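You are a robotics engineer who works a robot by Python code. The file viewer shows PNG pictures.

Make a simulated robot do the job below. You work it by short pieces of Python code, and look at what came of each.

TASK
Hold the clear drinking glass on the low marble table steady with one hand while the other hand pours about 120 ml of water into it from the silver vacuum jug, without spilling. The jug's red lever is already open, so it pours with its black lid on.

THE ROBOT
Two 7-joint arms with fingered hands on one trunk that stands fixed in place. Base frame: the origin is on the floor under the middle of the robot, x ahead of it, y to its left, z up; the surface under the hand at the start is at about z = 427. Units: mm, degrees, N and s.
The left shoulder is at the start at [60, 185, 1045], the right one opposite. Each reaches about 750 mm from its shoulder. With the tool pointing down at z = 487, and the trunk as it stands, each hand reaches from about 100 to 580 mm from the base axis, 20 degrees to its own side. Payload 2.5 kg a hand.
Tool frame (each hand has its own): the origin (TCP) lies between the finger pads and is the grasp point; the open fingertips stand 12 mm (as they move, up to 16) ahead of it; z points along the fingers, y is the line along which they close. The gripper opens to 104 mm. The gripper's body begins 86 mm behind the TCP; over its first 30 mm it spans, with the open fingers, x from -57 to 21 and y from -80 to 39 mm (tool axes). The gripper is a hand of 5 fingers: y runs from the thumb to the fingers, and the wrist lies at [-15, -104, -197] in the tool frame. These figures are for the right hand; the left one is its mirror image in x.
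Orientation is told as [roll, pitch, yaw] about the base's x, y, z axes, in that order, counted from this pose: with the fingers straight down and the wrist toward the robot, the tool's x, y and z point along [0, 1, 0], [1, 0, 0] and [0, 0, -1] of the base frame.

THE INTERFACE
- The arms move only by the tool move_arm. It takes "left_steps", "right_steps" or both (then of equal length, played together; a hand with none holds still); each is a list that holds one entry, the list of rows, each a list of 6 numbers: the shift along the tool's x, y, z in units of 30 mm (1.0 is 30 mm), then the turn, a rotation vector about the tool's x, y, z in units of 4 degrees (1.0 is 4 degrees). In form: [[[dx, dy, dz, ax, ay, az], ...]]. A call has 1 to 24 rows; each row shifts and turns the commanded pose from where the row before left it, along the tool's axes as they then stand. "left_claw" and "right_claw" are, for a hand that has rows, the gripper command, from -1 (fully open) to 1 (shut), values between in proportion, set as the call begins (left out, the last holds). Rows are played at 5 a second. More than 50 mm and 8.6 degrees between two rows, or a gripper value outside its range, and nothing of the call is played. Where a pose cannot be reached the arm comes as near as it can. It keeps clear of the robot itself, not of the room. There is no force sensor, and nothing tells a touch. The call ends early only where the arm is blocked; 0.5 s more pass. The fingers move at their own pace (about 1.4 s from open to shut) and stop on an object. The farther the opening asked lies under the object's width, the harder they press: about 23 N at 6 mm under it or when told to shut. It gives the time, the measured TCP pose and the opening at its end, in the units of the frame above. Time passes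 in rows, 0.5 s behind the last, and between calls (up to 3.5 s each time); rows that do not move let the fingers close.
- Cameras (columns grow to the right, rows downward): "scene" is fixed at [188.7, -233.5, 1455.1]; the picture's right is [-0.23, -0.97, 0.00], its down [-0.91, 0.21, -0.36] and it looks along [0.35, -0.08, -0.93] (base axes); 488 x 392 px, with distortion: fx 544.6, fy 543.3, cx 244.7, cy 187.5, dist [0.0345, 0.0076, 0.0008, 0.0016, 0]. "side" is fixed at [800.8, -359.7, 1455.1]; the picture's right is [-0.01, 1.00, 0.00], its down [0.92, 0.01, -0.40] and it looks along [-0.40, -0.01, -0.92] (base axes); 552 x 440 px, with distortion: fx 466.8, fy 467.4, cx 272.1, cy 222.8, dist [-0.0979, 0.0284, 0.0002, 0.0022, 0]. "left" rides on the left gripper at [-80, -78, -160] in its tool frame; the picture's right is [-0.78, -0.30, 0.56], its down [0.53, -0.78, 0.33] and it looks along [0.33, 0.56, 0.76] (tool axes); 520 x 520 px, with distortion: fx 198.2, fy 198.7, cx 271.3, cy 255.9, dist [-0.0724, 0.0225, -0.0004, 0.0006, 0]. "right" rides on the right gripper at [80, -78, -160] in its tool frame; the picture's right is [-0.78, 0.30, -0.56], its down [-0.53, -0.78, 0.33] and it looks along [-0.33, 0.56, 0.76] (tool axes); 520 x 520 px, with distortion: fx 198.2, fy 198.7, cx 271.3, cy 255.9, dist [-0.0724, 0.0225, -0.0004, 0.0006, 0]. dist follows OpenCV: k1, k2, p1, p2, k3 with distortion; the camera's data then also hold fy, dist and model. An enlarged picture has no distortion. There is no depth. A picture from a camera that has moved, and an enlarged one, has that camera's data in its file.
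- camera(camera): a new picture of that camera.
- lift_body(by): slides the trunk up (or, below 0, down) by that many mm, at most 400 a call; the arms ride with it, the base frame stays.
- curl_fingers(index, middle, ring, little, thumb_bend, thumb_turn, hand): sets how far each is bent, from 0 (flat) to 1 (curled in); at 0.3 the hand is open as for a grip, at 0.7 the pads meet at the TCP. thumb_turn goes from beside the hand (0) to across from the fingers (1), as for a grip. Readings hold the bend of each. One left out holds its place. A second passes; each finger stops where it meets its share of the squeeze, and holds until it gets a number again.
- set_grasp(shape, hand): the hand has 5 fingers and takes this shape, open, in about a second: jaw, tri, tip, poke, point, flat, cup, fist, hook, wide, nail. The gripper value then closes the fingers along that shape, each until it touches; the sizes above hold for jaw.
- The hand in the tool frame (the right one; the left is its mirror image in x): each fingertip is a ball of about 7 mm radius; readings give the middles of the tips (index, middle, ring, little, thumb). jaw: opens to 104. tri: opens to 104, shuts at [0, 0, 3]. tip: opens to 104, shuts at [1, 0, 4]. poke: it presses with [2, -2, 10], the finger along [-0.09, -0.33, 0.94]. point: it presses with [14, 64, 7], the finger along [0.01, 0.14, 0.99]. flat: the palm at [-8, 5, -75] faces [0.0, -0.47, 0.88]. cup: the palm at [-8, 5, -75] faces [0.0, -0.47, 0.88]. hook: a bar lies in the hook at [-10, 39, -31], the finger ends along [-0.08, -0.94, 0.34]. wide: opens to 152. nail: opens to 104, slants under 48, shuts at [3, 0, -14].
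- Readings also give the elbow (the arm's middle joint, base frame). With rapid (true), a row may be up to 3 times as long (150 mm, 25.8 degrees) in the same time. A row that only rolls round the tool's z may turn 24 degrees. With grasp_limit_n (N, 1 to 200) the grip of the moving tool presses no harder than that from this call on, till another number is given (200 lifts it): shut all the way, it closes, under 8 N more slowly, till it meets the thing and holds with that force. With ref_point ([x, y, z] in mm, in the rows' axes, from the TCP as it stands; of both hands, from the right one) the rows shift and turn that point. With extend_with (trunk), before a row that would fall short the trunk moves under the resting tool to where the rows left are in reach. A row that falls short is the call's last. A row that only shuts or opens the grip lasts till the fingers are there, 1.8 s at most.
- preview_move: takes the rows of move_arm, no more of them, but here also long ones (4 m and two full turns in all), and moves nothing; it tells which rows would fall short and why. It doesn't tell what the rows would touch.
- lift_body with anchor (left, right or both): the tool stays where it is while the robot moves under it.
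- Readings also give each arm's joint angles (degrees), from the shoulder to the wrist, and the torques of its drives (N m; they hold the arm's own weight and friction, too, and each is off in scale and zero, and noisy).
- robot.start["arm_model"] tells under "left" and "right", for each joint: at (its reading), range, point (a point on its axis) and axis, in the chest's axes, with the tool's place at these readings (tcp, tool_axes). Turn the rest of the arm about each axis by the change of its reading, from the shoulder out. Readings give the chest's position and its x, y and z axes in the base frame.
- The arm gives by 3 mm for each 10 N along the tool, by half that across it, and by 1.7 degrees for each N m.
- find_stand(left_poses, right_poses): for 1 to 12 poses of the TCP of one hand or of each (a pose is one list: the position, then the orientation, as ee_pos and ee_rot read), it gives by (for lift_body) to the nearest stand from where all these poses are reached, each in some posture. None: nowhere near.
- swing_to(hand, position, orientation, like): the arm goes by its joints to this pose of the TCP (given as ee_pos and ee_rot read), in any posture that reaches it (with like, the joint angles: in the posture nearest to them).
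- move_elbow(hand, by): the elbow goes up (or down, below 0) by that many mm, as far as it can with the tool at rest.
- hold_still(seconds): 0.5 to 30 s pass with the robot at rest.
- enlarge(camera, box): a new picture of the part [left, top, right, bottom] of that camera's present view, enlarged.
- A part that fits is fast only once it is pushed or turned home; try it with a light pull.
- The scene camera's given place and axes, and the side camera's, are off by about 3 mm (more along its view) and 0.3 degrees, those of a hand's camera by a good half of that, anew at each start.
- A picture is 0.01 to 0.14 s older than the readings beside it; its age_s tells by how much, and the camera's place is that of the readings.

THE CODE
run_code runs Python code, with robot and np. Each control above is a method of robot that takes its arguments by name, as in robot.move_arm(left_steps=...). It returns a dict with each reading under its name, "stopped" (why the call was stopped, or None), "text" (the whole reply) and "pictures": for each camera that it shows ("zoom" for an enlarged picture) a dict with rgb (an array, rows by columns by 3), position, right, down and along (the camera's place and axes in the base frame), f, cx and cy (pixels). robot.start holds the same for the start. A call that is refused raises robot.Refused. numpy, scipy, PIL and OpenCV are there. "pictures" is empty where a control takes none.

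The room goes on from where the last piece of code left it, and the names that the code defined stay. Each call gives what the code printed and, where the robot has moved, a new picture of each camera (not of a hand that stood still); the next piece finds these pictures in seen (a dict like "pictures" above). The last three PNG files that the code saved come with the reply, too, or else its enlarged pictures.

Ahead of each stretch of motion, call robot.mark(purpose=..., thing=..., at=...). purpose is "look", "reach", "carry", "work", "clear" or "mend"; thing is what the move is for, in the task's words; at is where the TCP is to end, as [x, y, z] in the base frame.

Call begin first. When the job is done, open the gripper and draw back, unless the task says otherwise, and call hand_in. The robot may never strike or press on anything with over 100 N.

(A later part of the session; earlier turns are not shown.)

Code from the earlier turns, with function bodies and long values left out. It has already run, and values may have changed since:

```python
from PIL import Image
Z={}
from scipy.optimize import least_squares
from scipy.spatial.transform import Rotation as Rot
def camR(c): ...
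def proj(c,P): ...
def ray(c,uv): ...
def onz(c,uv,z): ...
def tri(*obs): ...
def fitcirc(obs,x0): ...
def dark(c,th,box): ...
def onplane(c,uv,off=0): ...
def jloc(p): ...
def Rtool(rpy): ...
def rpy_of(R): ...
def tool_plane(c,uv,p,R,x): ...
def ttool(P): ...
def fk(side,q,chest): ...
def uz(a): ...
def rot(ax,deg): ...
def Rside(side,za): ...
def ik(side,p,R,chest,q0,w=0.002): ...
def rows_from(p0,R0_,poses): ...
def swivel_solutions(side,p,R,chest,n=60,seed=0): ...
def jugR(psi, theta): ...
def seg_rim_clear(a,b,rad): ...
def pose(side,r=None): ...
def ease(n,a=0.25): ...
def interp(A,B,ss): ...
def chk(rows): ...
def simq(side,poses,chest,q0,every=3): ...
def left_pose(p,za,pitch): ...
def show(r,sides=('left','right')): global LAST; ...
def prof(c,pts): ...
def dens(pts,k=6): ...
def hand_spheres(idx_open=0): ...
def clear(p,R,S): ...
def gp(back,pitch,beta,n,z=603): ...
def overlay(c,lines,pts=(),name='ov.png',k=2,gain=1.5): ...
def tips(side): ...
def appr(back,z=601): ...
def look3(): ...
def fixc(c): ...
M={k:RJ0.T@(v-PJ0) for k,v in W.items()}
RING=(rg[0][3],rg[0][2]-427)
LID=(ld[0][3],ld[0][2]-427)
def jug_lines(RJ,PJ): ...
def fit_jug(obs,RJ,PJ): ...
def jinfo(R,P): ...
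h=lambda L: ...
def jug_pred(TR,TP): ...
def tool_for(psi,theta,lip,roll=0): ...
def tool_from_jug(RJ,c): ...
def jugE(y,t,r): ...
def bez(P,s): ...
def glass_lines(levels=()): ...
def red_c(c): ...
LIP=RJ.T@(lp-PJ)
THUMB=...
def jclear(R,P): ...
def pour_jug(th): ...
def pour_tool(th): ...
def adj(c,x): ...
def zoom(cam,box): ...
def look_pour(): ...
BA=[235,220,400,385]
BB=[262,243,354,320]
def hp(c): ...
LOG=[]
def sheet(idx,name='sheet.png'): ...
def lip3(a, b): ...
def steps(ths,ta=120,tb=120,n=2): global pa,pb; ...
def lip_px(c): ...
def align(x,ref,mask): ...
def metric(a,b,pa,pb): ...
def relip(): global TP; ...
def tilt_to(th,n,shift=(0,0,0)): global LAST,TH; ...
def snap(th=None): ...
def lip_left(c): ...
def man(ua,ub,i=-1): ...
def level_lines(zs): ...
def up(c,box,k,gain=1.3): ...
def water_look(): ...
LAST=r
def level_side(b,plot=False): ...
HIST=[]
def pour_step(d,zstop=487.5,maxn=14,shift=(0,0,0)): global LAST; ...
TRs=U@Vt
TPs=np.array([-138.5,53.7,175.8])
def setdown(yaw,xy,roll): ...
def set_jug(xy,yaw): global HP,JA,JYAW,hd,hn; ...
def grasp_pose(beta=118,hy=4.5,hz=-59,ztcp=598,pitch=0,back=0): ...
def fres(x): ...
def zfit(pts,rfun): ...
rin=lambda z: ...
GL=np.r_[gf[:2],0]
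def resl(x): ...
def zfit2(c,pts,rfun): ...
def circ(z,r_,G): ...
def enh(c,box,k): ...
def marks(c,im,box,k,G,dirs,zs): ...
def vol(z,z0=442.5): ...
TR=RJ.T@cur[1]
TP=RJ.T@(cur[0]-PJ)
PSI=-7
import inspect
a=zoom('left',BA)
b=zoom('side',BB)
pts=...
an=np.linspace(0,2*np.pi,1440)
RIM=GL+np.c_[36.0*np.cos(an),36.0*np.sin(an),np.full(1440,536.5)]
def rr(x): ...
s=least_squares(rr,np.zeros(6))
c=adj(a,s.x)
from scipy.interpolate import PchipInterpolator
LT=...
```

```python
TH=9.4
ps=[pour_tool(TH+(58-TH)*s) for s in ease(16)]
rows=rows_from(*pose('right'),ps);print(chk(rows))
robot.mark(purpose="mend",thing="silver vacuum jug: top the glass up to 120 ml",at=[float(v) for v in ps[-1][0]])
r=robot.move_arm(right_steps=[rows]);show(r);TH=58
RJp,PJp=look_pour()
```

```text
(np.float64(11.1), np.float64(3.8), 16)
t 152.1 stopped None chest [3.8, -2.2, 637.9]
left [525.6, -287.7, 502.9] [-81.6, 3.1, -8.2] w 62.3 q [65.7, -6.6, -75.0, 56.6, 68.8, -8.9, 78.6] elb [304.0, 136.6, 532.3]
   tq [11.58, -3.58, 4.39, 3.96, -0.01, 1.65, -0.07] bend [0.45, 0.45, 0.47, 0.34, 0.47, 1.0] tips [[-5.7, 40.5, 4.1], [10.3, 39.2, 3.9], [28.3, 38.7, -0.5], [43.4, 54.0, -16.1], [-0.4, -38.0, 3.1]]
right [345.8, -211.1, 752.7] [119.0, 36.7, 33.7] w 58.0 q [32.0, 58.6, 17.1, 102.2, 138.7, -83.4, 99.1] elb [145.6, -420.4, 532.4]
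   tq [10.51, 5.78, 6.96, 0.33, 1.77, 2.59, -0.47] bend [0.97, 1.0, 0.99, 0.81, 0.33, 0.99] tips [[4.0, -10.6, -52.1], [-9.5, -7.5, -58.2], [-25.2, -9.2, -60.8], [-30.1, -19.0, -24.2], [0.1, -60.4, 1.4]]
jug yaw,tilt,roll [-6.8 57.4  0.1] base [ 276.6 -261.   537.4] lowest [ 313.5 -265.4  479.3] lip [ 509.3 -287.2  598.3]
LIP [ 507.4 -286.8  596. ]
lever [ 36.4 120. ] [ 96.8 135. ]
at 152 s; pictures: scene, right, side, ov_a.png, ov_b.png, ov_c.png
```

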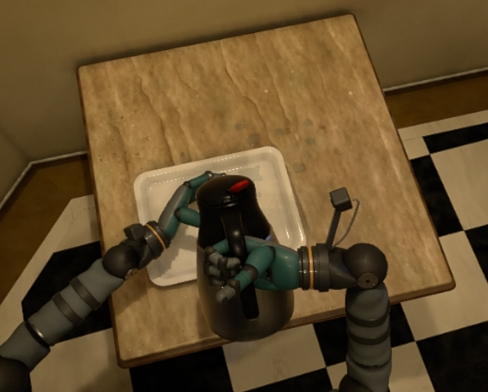

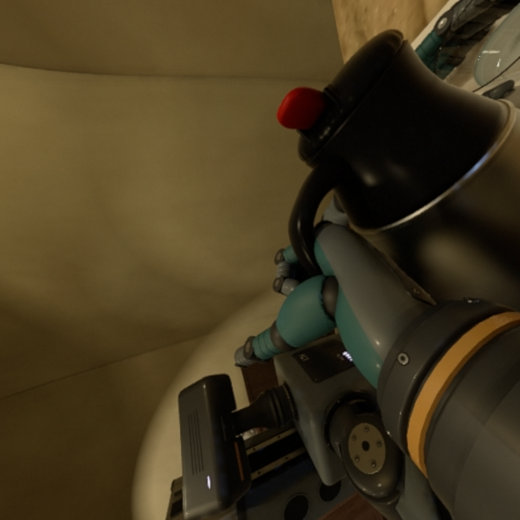

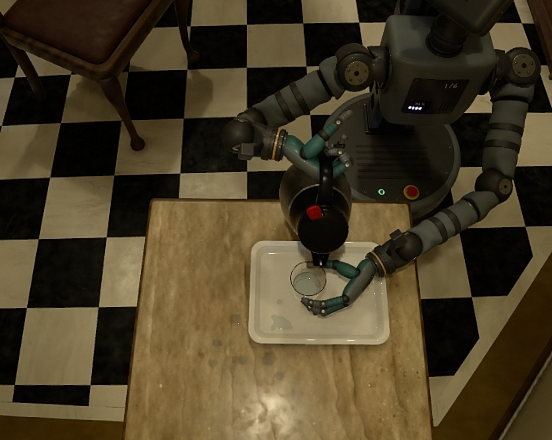

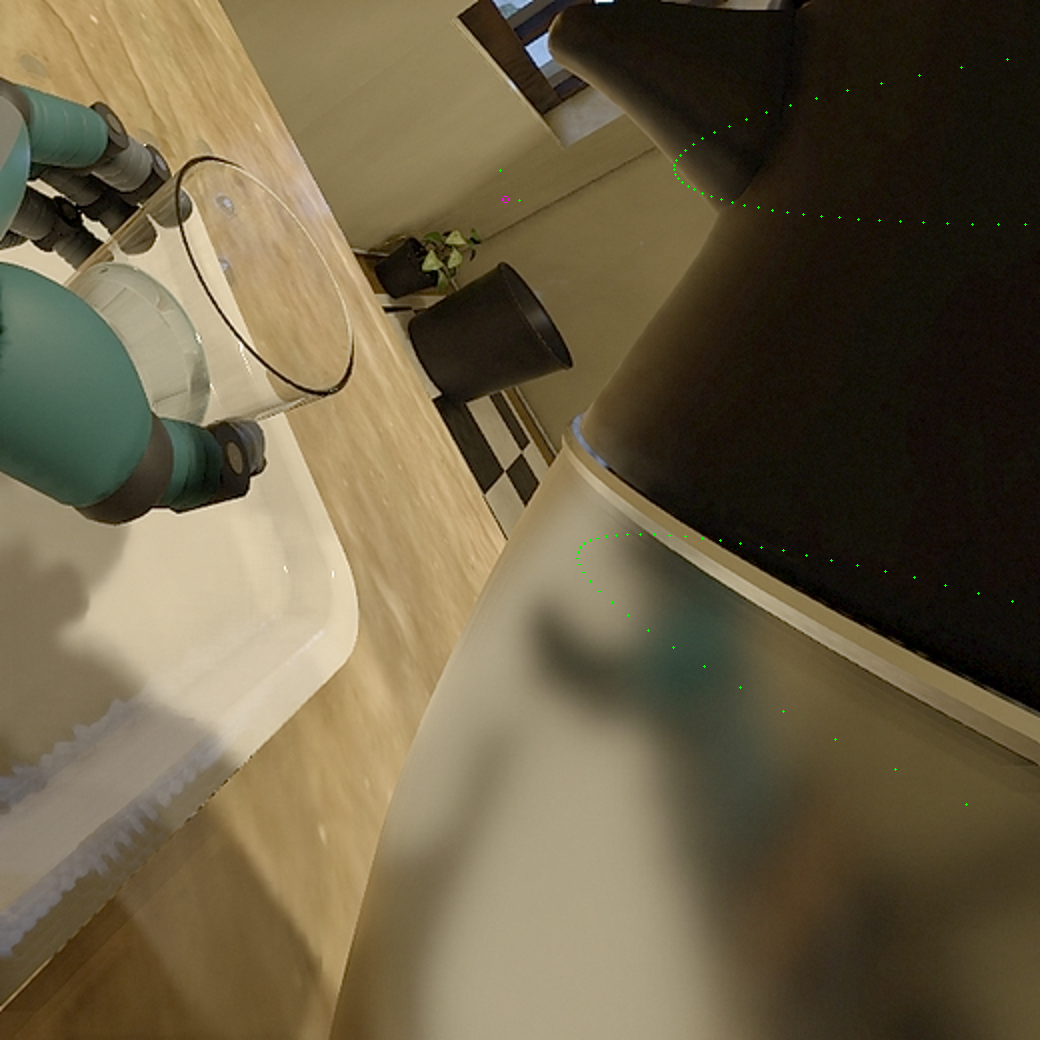

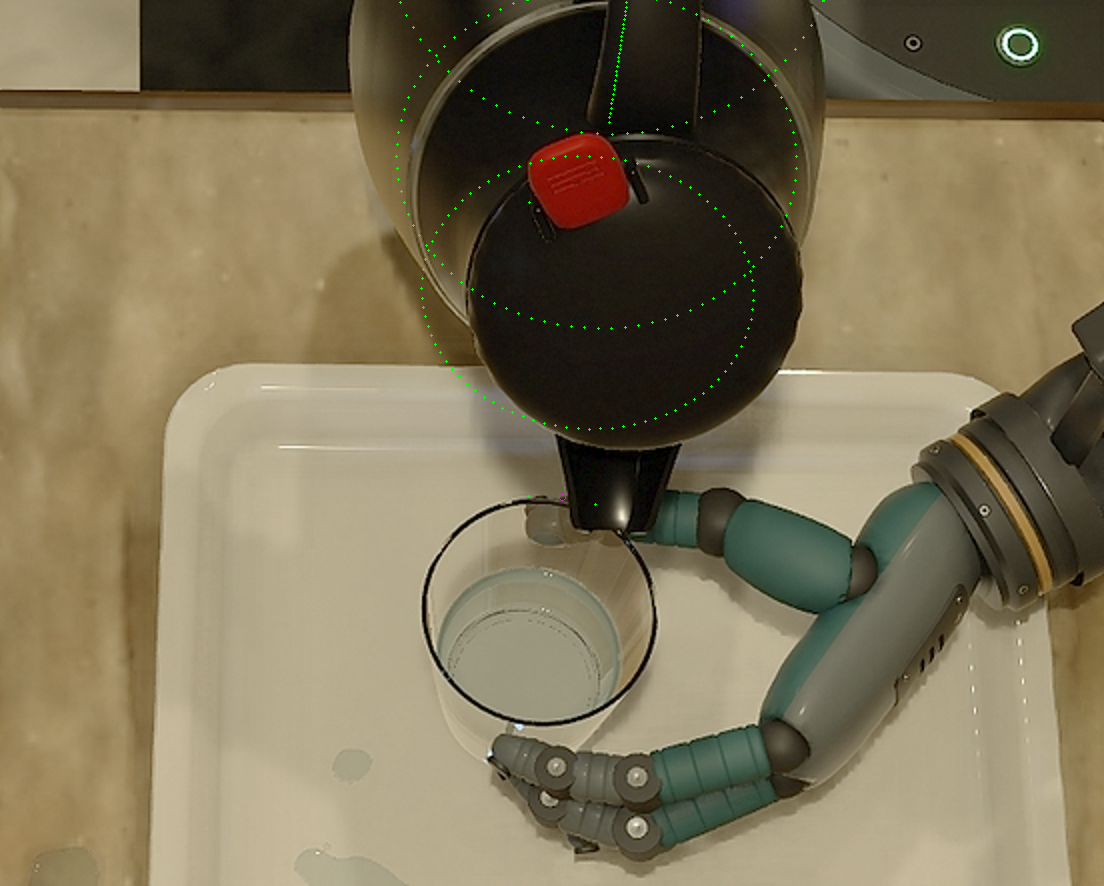

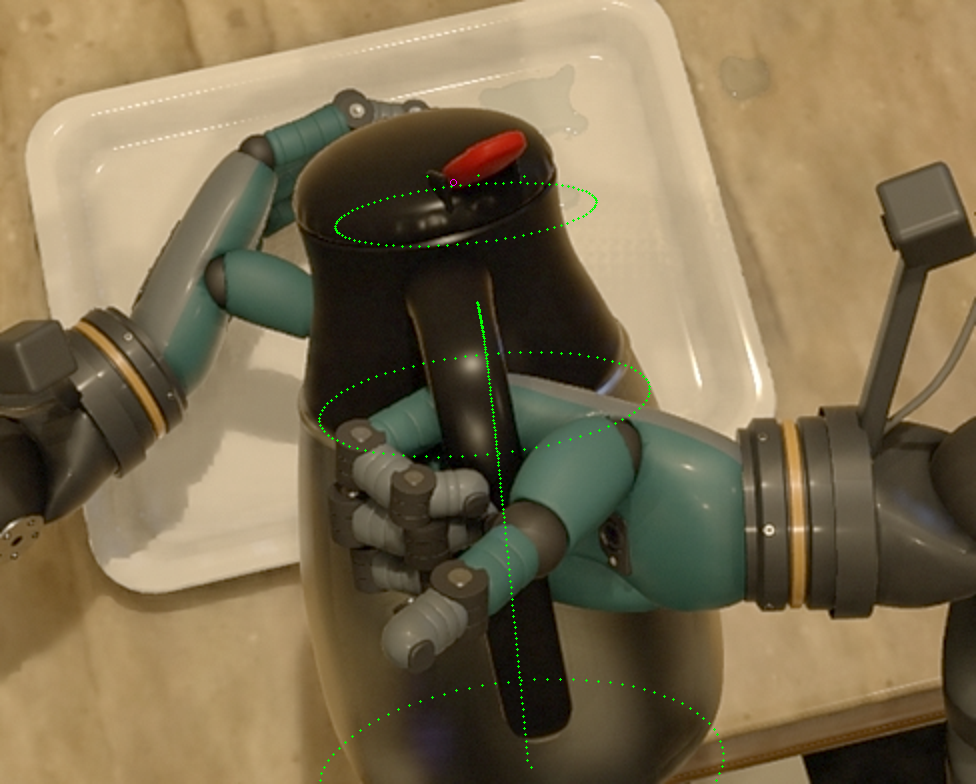

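```python
h=lambda *p: (np.array(p,float) if len(p)>1 and not hasattr(p[0],'__len__') else np.array(p[0] if len(p)==1 else p,float))/2-0.5
obs=[(Z['b'],'lever',red_c(Z['b'])),(Z['c'],'lever',red_c(Z['c'])),(Z['r'],'lever',red_c(Z['r'])),
(Z['b'],'sL',h(576,528)),(Z['b'],'sR',h(646,531)),
(Z['b'],'ring',h([(414,190),(450,88),(520,28),(610,5),(760,57),(809,140),(430,275)])),
(Z['b'],'lid',h([(467,290),(490,207),(660,134),(740,165),(790,230),(803,290)])),
(Z['a'],'lip',h(552,48)),(Z['c'],'htip',h(540,728))]
RJ,PJ,e=fit_jug(obs,RJp,PJp);print(e);jinfo(RJ,PJ);print('LIP',RJ@LIP+PJ, jclear(RJ,PJ))
print(tri((Z['a'],h(552,48)),(Z['b'],h(610,531))))
for k in 'abc': overlay(Z[k],jug_lines(RJ,PJ),[RJ@LIP+PJ],f'ov_{k}.png')
```

```text
1.0341872731347932
jug yaw,tilt,roll [-4.2 47.9 -2.3] base [ 308.6 -271.2  531.8] lowest [ 354.8 -274.6  480.7] lip [ 529.5 -276.2  630.4]
LIP [ 528.1 -276.1  627.8] [54. 48. 51. 55.]
(array([ 525.9, -275.5,  620.4]), [0.2, 0.2])
at 152 s; pictures: ov_a.png, ov_b.png, ov_c.png
```

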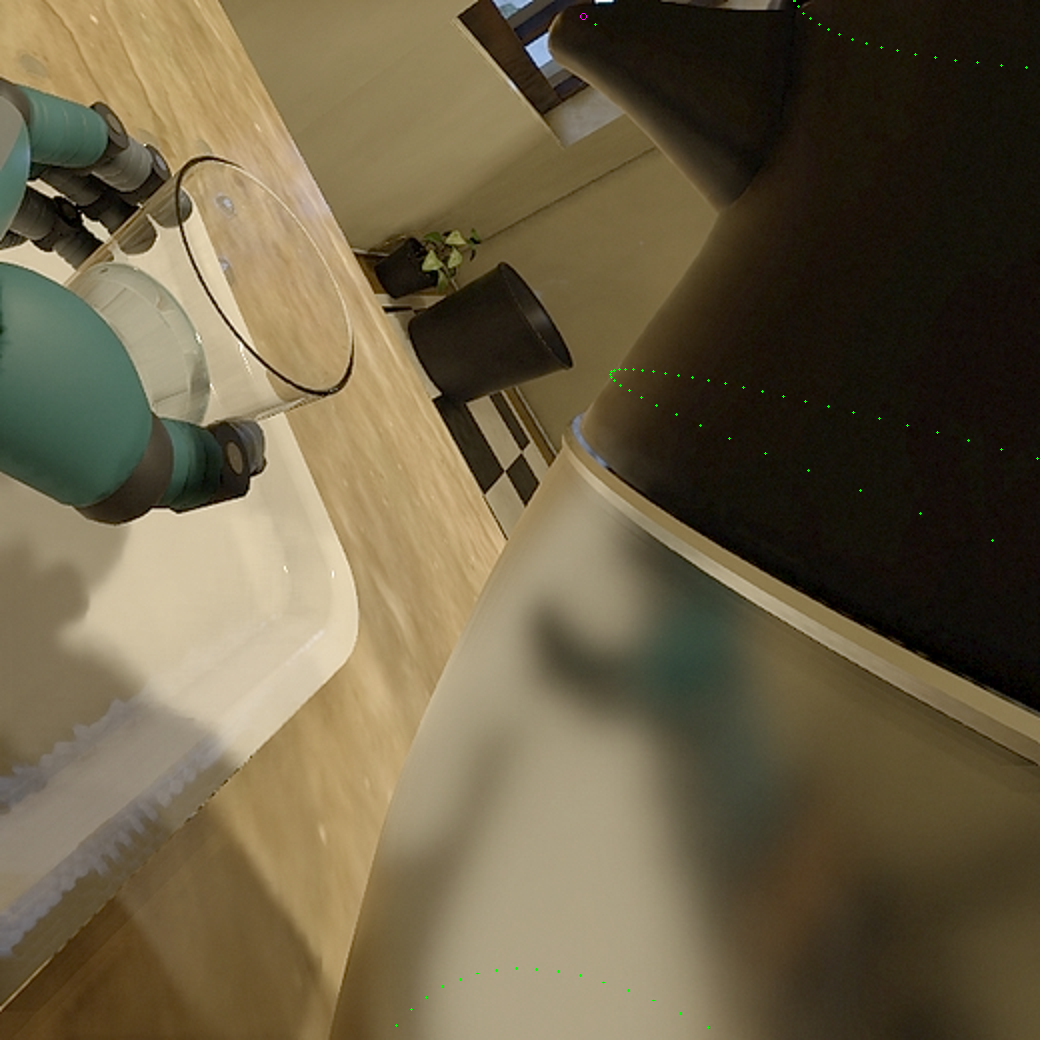

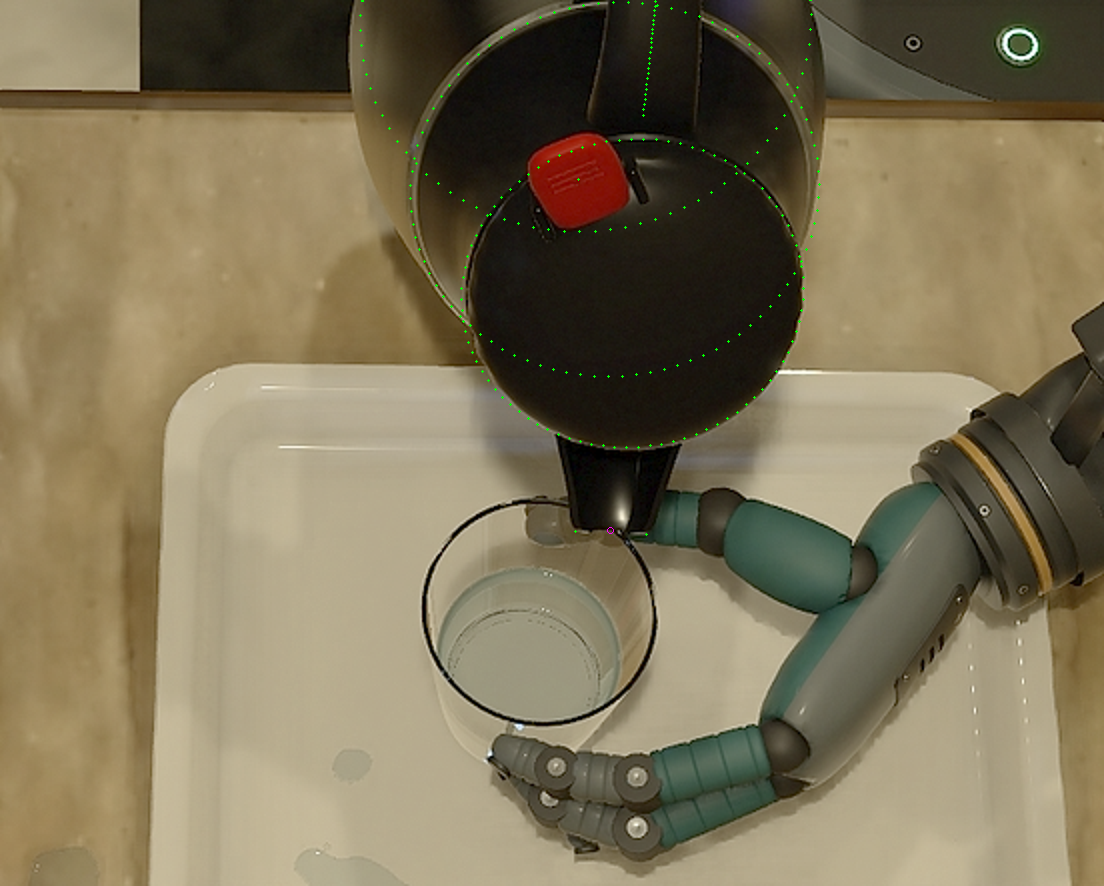

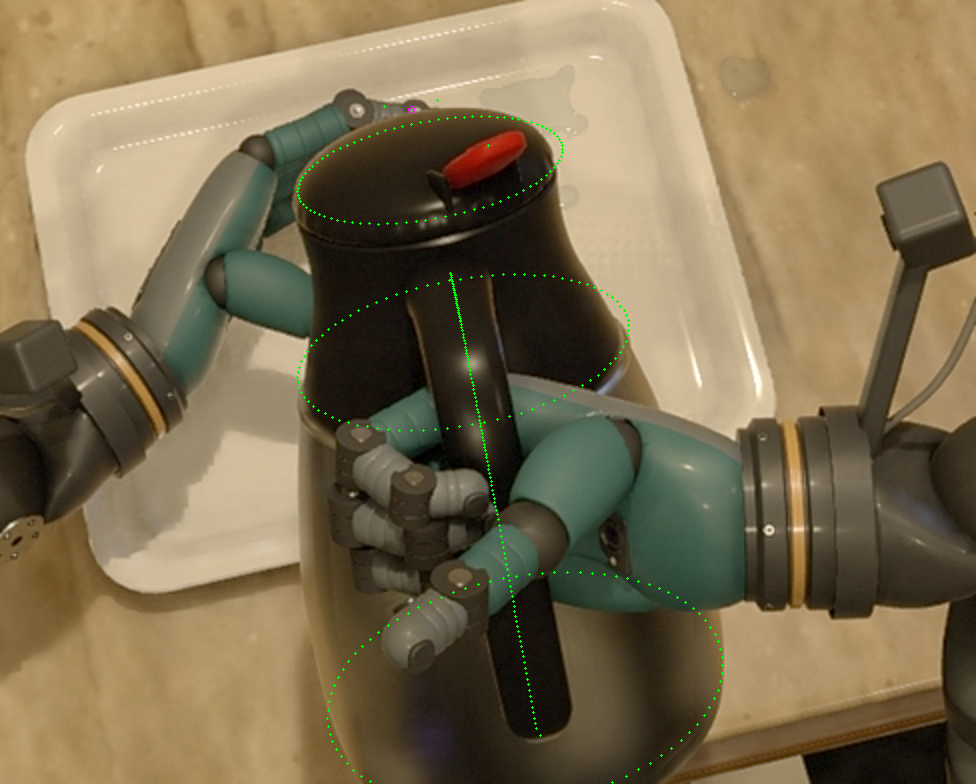

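```python
Lm=tri((Z['a'],h(552,48)),(Z['b'],h(610,531)))[0]
PJ=PJ+(Lm-(RJ@LIP+PJ))
p,R=pose('right');TR=RJ.T@R;TP=RJ.T@(p-PJ);PSI=-5
print(jug_pred(TR,TP),PJ)
TH=47.9
cur=pose('right');p0=pour_tool(TH)
dp=cur[0]-p0[0];dR=Rot.from_matrix(cur[1]@p0[1].T).as_rotvec();print(dp,np.degrees(dR))
ps=[]
for s in ease(13):
    pp,RR=pour_tool(TH+(78-TH)*s);w=max(0,1-s/0.8)
    ps.append((pp+dp*w,Rot.from_rotvec(dR*w).as_matrix()@RR))
for pp,RR in ps:
    Rj=RR@TR.T;Pj=pp-Rj@TP;print(np.round(Rj@LIP+Pj),jclear(Rj,Pj))
rows=rows_from(*cur,ps);print(chk(rows),ps[-1][0],rpy_of(ps[-1][1]))
more=rows_from(*cur,ps+[pour_tool(t) for t in (82,86,90,94,98,102)])
print(robot.preview_move(right_steps=[more])['text'][:600])
```

```text
(array([[ 0.7,  0. ,  0.7],
       [-0. ,  1. , -0. ],
       [-0.7, -0. ,  0.7]]), array([ 306.5, -270.6,  524.4])) [ 306.5 -270.6  524.4]
[18.3  8.1 -2.6] [-1.6  0.1  2.5]
[ 525. -276.  618.] [47. 45. 49. 52.]
[ 524. -277.  614.] [48. 48. 49. 54.]
[ 522. -279.  607.] [49. 51. 50. 55.]
[ 520. -281.  599.] [51. 55. 50. 56.]
[ 518. -282.  592.] [54. 59. 50. 57.]
[ 516. -284.  585.] [57. 63. 48. 58.]
[ 514. -285.  580.] [61. 67. 42. 59.]
[ 511. -286.  574.] [67. 71. 37. 59.]
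[ 509. -287.  570.] [73. 76. 32. 57.]
[ 508. -288.  566.] [79. 80. 28. 53.]
[ 509. -288.  562.] [85. 83. 25. 50.]
[ 509. -288.  560.] [89. 85. 23. 49.]
[ 509. -288.  559.] [91. 86. 22. 48.]
(np.float64(9.6), np.float64(2.9), 13) [ 423.4 -227.6  766.9] [153.5  56.1  56.4]
every row is in reach
right fingertips at the last pose, as now bent (base frame): [[509.0, -285.0, 765.0], [494.0, -286.0, 761.0], [479.0, -287.0, 764.0], [484.0, -260.0, 790.0], [521.0, -263.0, 833.0]]
at 152 s; pictures: scene, side
```

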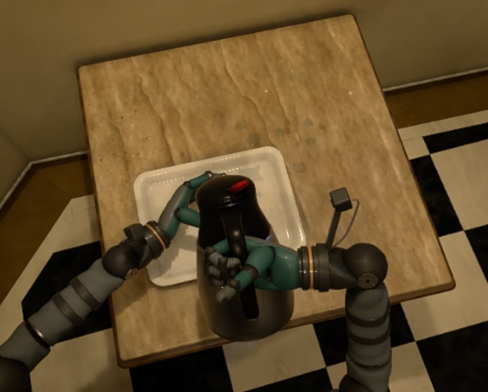

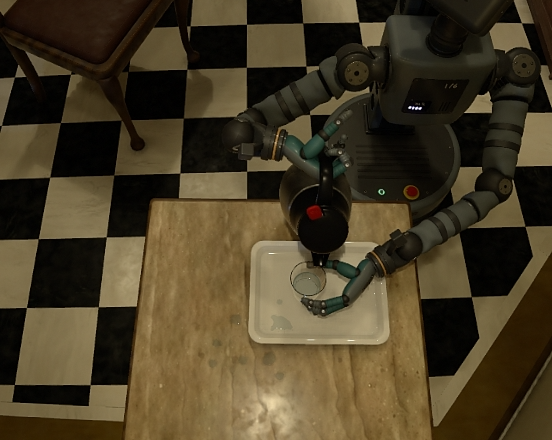

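```python
robot.mark(purpose="mend",thing="silver vacuum jug: top the glass up to 120 ml",at=[float(v) for v in ps[-1][0]])
r=robot.move_arm(right_steps=[rows]);show(r);TH=78
snap();print(level_side(LOG[-1][3]))
RJp,PJp=look_pour()
i0=[i for i,l in enumerate(LOG) if abs(l[0]-86.9)<0.05][0]
sheet([-1,i0])
```

```text
t 155.3 stopped None chest [4.0, -2.3, 637.9]
left [525.6, -287.8, 502.9] [-81.5, 3.0, -8.2] w 62.4 q [65.6, -6.5, -75.0, 56.6, 68.7, -8.8, 78.5] elb [303.0, 134.0, 535.5]
   tq [11.33, -3.45, 4.47, 4.28, 0.01, 1.62, -0.01] bend [0.45, 0.46, 0.47, 0.34, 0.47, 0.99] tips [[-5.7, 40.5, 4.1], [10.8, 39.7, 4.0], [28.3, 38.7, -0.5], [43.4, 54.0, -16.1], [-1.3, -37.9, 2.3]]
right [423.0, -226.2, 766.8] [154.0, 56.2, 57.1] w 63.6 q [55.6, 61.1, -8.5, 84.5, 138.5, -86.4, 122.0] elb [181.5, -419.3, 577.4]
   tq [12.87, 4.16, 7.17, -0.01, 2.17, 2.22, 0.2] bend [0.98, 1.0, 0.99, 0.81, 0.33, 0.99] tips [[3.0, -6.4, -56.2], [-9.0, -7.8, -57.0], [-25.4, -8.8, -62.4], [-30.1, -19.0, -24.2], [0.1, -60.4, 1.4]]
TH 78 t 155.3 None tq [12.87, 4.16, 7.17, -0.01, 2.17, 2.22, 0.2] lip (array([ 516. , -282.3,  571.6]), [5.2, 5.2]) pred [ 508.1 -286.1  558.8] tilt 78.3 left [525.6, -287.8, 502.9] 62.4
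(np.float64(485.5), 0.096)
jug yaw,tilt,roll [-4.4 78.3  0.4] base [ 270.9 -268.3  587.1] lowest [ 284.9 -269.3  519.5] lip [ 510.7 -286.4  560.3]
LIP [ 508.1 -286.1  558.8]
lever [ 20.8 139.4] [ 96.8 135. ]
at 155 s; pictures: scene, right, side, ov_b.png, ov_c.png, sheet.png
```

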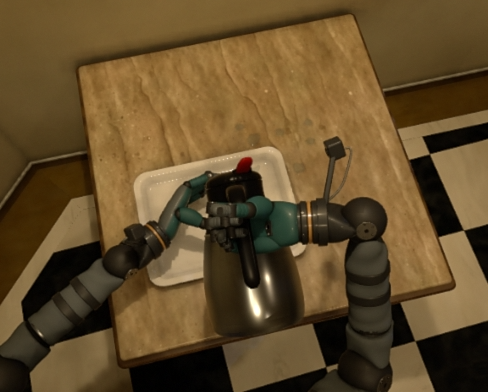

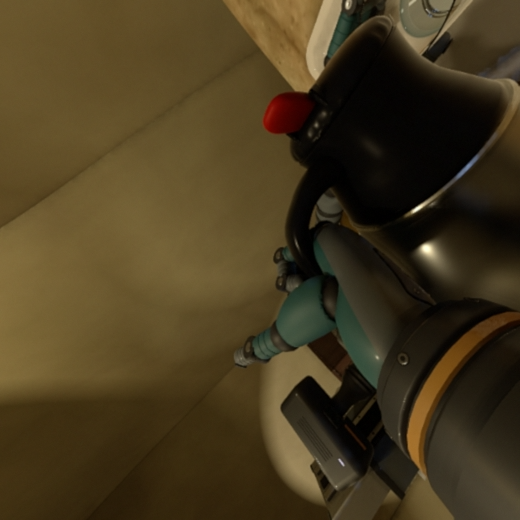

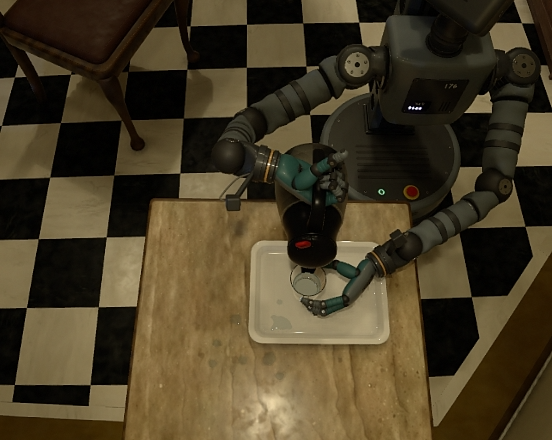

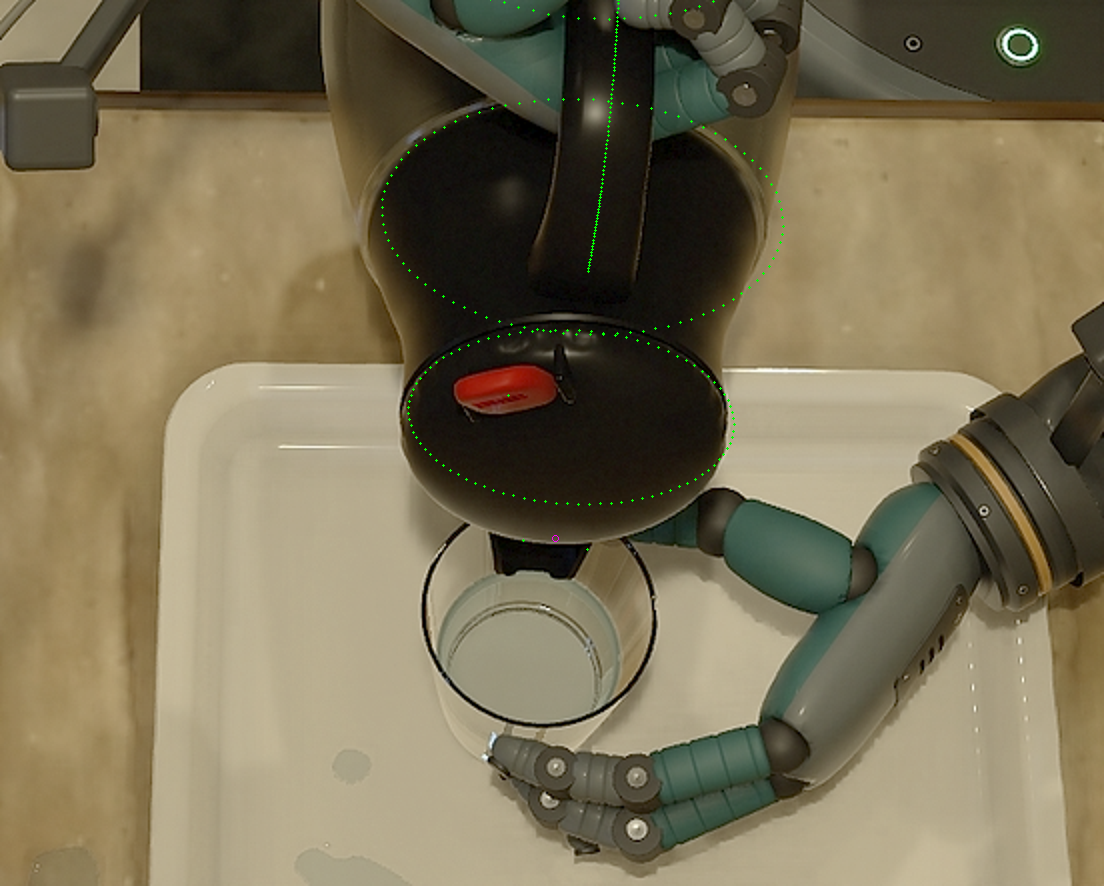

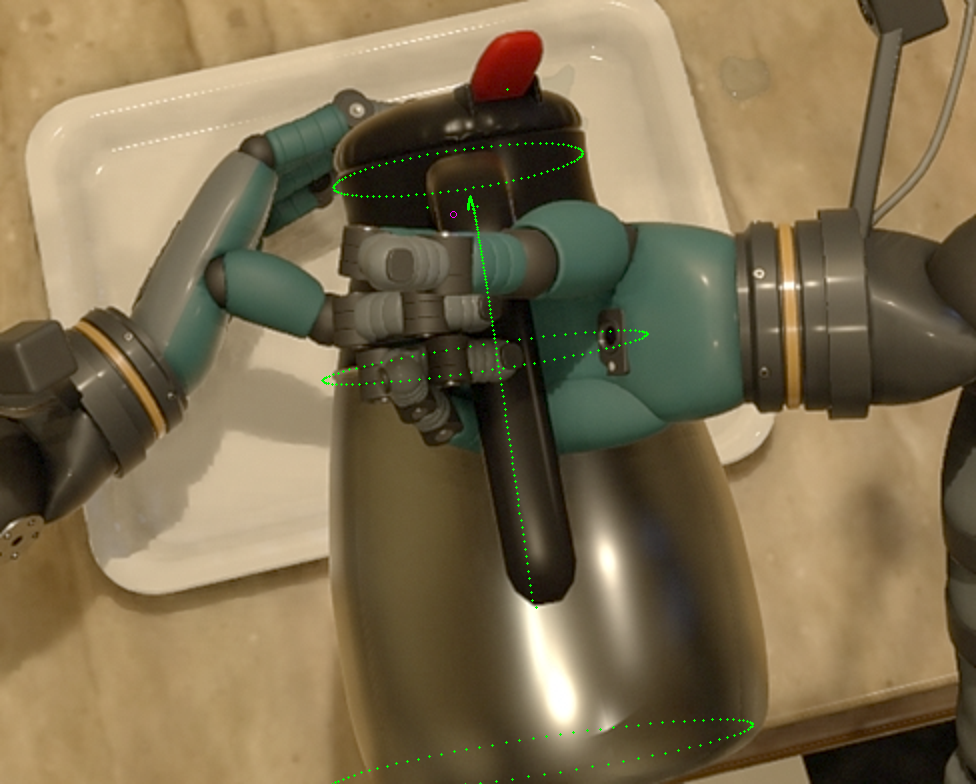

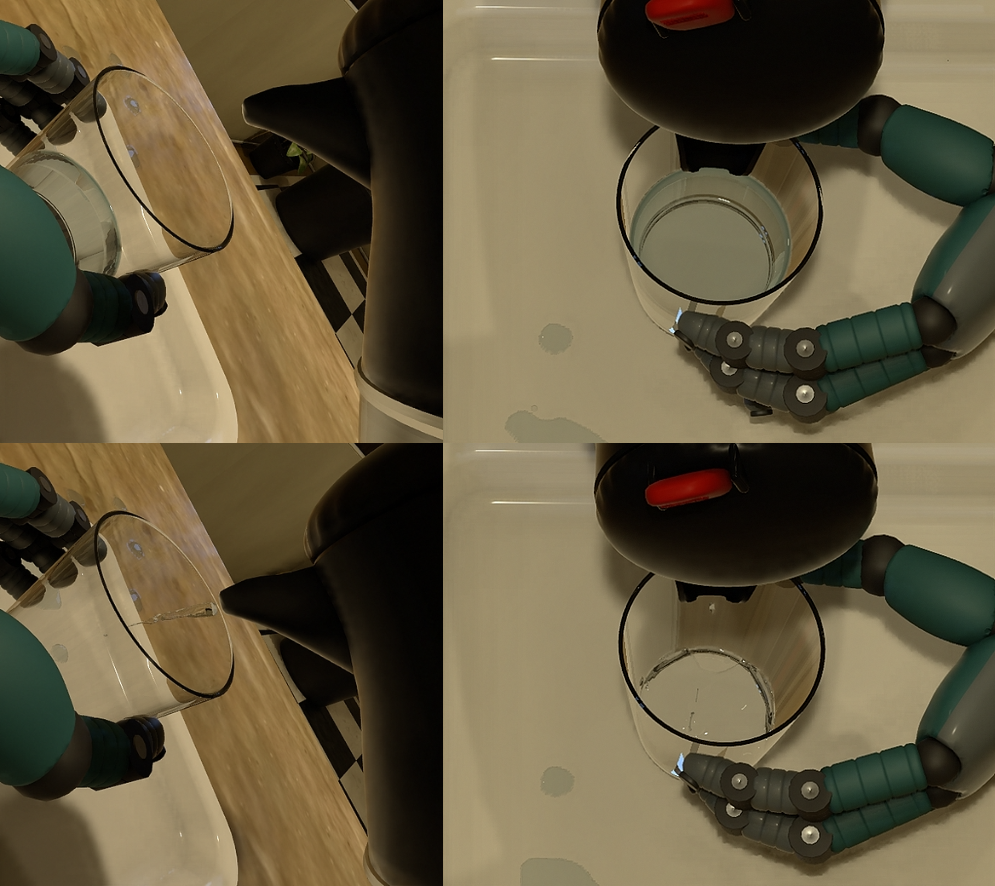

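```python
print(man((243,110),(716,172)),man((221,158),(714,158),i0))
def onplane(c,uv,y0=-289):
    o,d=ray(c,np.array(uv)*520/443);return o+d*(y0-o[1])/d[1]
for i,lip,lid in ((-1,(243,110),(340,66)),(i0,(221,158),(306,112))):
    c=LOG[i][2];A=onplane(c,lip);B=onplane(c,lid);print(A,B,np.degrees(np.arctan2(*(B-A)[[0,2]])))
Lm=man((243,110),(716,172))[0]
obs=[(Z['b'],'lever',red_c(Z['b'])),(Z['c'],'lever',red_c(Z['c'])),(Z['r'],'lever',red_c(Z['r'])),
(Z['b'],'sL',h(503,574)),(Z['b'],'sR',h(571,578)),
(Z['b'],'ring',h([(364,215),(395,150),(440,117),(764,215),(745,160)])),
(Z['b'],'lid',h([(402,410),(440,355),(510,322),(570,316),(640,328),(700,365),(727,420)])),
(LOG[-1][2],'lip',np.array([243,110])*520/443),(Z['c'],'htip',h(541,592))]
RJ,PJ,e=fit_jug(obs,RJp,PJp);print(e);jinfo(RJ,PJ);print('LIP',RJ@LIP+PJ, jclear(RJ,PJ))
# same features for the first pour's onset and flow pictures
def quick(b,a,lipa,sL,sR,lid,R0,P0):
    o=[(b,'lever',red_c(b)),(b,'sL',np.array(sL,float)),(b,'sR',np.array(sR,float)),(b,'lid',np.array(lid,float)),(a,'lip',np.array(lipa)*520/443)]
    R,P,e=fit_jug(o,R0,P0);print(e);jinfo(R,P)
Image.fromarray(np.hstack([np.vstack([LOG[-1][3]['rgb'],LOG[i0][3]['rgb']]),np.vstack([HIST[2][4]['rgb'],HIST[-1][4]['rgb']])])).save('cmp.png')
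```

```text
(array([ 523.1, -292.8,  566.2]), [0.4, 0.4]) (array([ 513.1, -292.3,  551.2]), [0.2, 0.2])
[ 522.3 -289.   567.2] [ 517.8 -289.   598.3] -8.15247785049404
[ 512.4 -289.   552.4] [ 511.1 -289.   583.5] -2.4366681647276494
1.6737636510334133
jug yaw,tilt,roll [-10.9  74.   -6.9] base [ 281.6 -276.7  585.7] lowest [ 300.3 -280.3  519.4] lip [ 522.8 -293.3  576.6]
LIP [ 520.3 -293.   574.9] [93. 87. 37. 63.]
at 155 s; pictures: cmp.png
```

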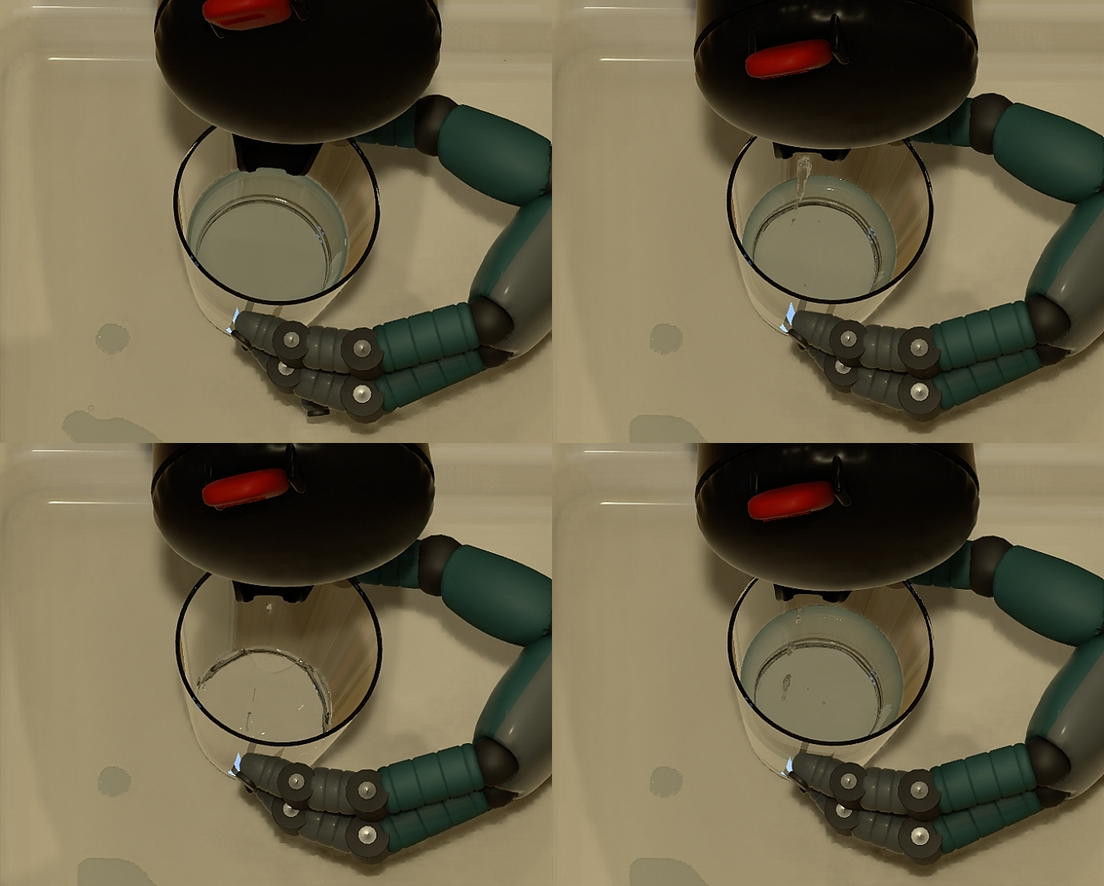

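```python
p,R=pose('right');RJp,PJp=jug_pred(TR,TP)
PJn=PJp+(Lm-(RJp@LIP+PJp));TP=RJp.T@(p-PJn)
goal=np.array([511.,-290,555])
R1,P1=pour_jug(TH);R2,P2=pour_jug(TH+7)
shift=goal-Lm-((R2@LIP+P2)-(R1@LIP+P1));print(shift)
robot.mark(purpose="mend",thing="silver vacuum jug: top the glass up to 120 ml",at=[float(v) for v in p+pour_tool(TH+7)[0]-pour_tool(TH)[0]+shift])
tilt_to(TH+7,6,shift);snap();print(level_side(LOG[-1][3]),red_c(LOG[-1][3]))
sheet([-1,i0])
```

```text
[-13.2   2.9  -7.3]
TH 85 t 157.0 None tq [13.18, 3.57, 7.18, 0.12, 2.2, 2.03, 0.48] lip (array([ 507.5, -279.9,  562. ]), [3.9, 3.9]) pred [ 511.8 -291.3  554.6] tilt 85.3 left [525.6, -287.7, 502.8] 62.6
(np.float64(485.5), 0.097) [238.2  28.6]
at 157 s; pictures: scene, right, side, sheet.png
```

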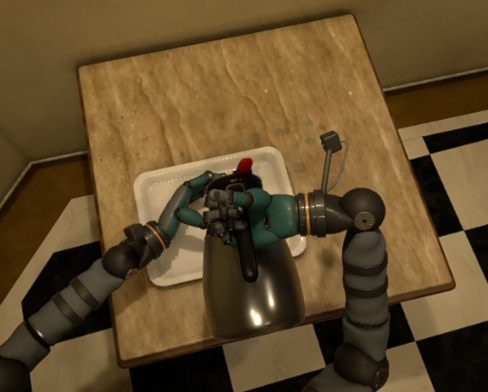

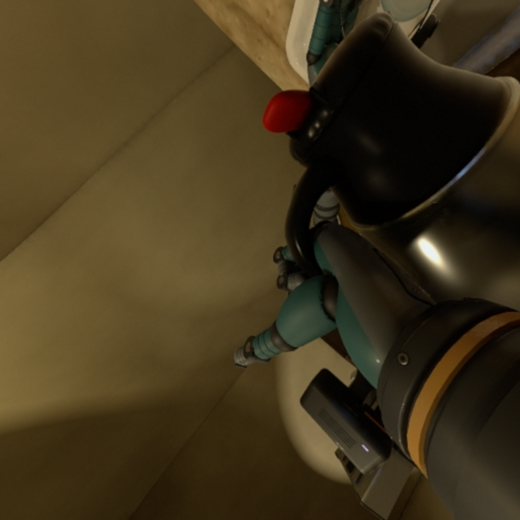

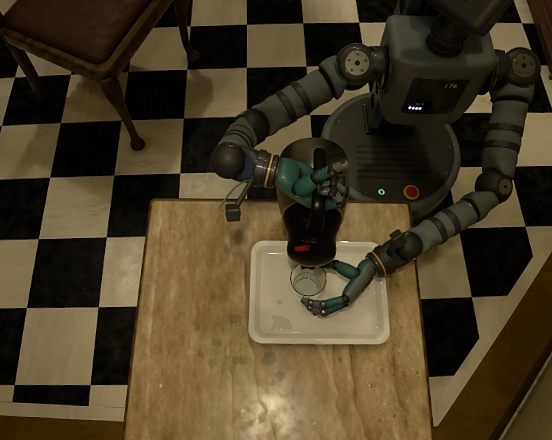

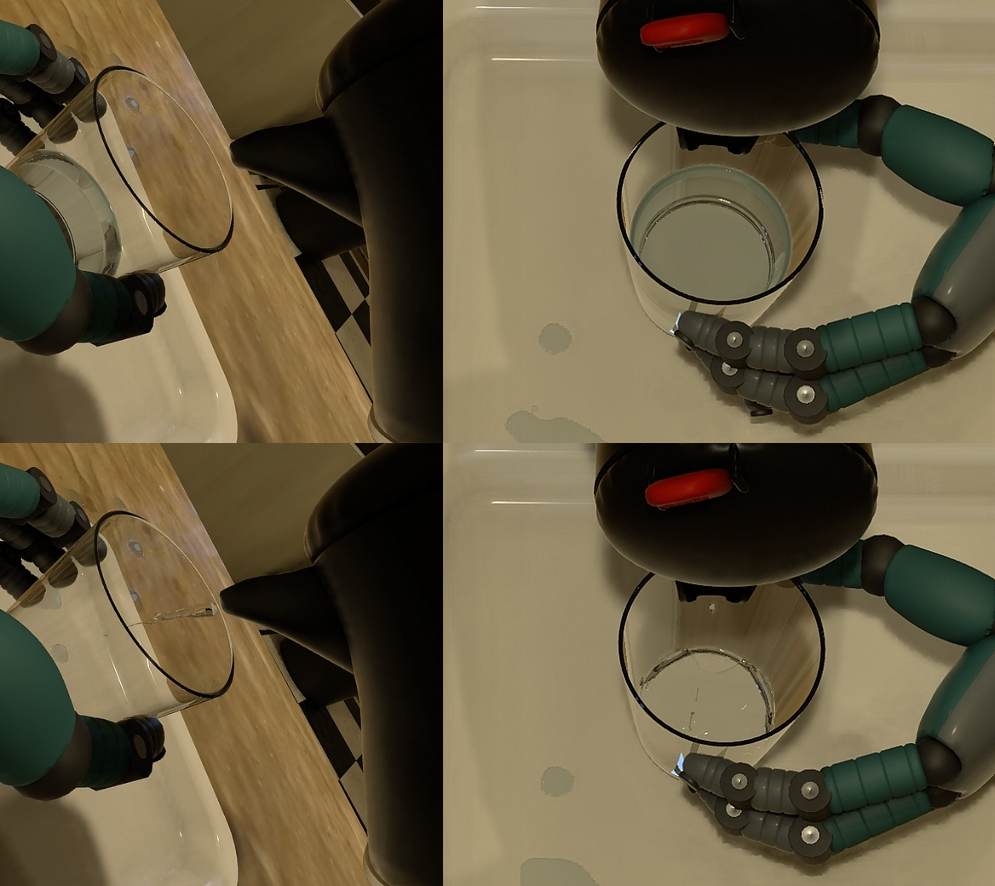

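```python
print(man((231,150),(715,152)))
H2=[]
def poll():
    r=robot.enlarge(camera='side',box=BB);b=fixc(r['pictures']['zoom']);z,sc=level_side(b);t=r.get('t',None)
    H2.append((t,TH,z,sc,b));print('t',t,'TH',round(TH,1),'z',z,sc);return t,z,sc
base=485.5;target=491.2
robot.mark(purpose="mend",thing="silver vacuum jug: top the glass up to 120 ml",at=[float(v) for v in pose('right')[0]+np.array([18,-1,3])])
done=False;steps=[2.5]+[0.9]*7;last=(LAST['t'],base)
for d in steps:
    tilt_to(TH+d,3 if d>2 else 1,(0,0,-0.2))
    calm=0
    for k in range(20):
        t,z,sc=poll()
        if t is None or t<=last[0]: t=max(LAST['t'],last[0]+0.5)
        rate=max(0,(z-last[1])/max(t-last[0],0.5));rose=z>last[1]+0.01
        last=(t,z)
        if sc<0.04 or z+min(rate,3.5)*0.55+0.6>=target: done=True;break
        calm=0 if rose else calm+1
        if calm>=2: break
        LAST=robot.hold_still(seconds=0.5)
    if done: break
if done: tilt_to(TH-7,2);print('tilted back')
else: tilt_to(TH-3,1);print('not reached')
poll();snap();water_look()
ims=[x[4]['rgb'][60:330,130:420] for x in H2[-8:]]
while len(ims)<8: ims.append(ims[-1]*0)
Image.fromarray(np.vstack([np.hstack(ims[:4]),np.hstack(ims[4:])])).save('seq.png')
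```

```text
(array([ 513.2, -292.2,  556.5]), [0.9, 0.9])
t None TH 87.5 z 485.5 0.098
t None TH 87.5 z 488.0 0.097
t None TH 87.5 z 489.0 0.096
t None TH 87.5 z 490.5 0.098
tilted back
t None TH 80.5 z 491.5 0.095
TH 80.5 t 161.2 None tq [12.53, 4.04, 7.08, -0.19, 2.15, 2.05, 0.38] lip (array([ 505.4, -280.9,  566.1]), [5.5, 5.5]) pred [ 509.2 -291.8  555.2] tilt 81.1 left [525.6, -287.6, 502.9] 62.6
at 161 s; pictures: scene, right, side, water.png, seq.png
```

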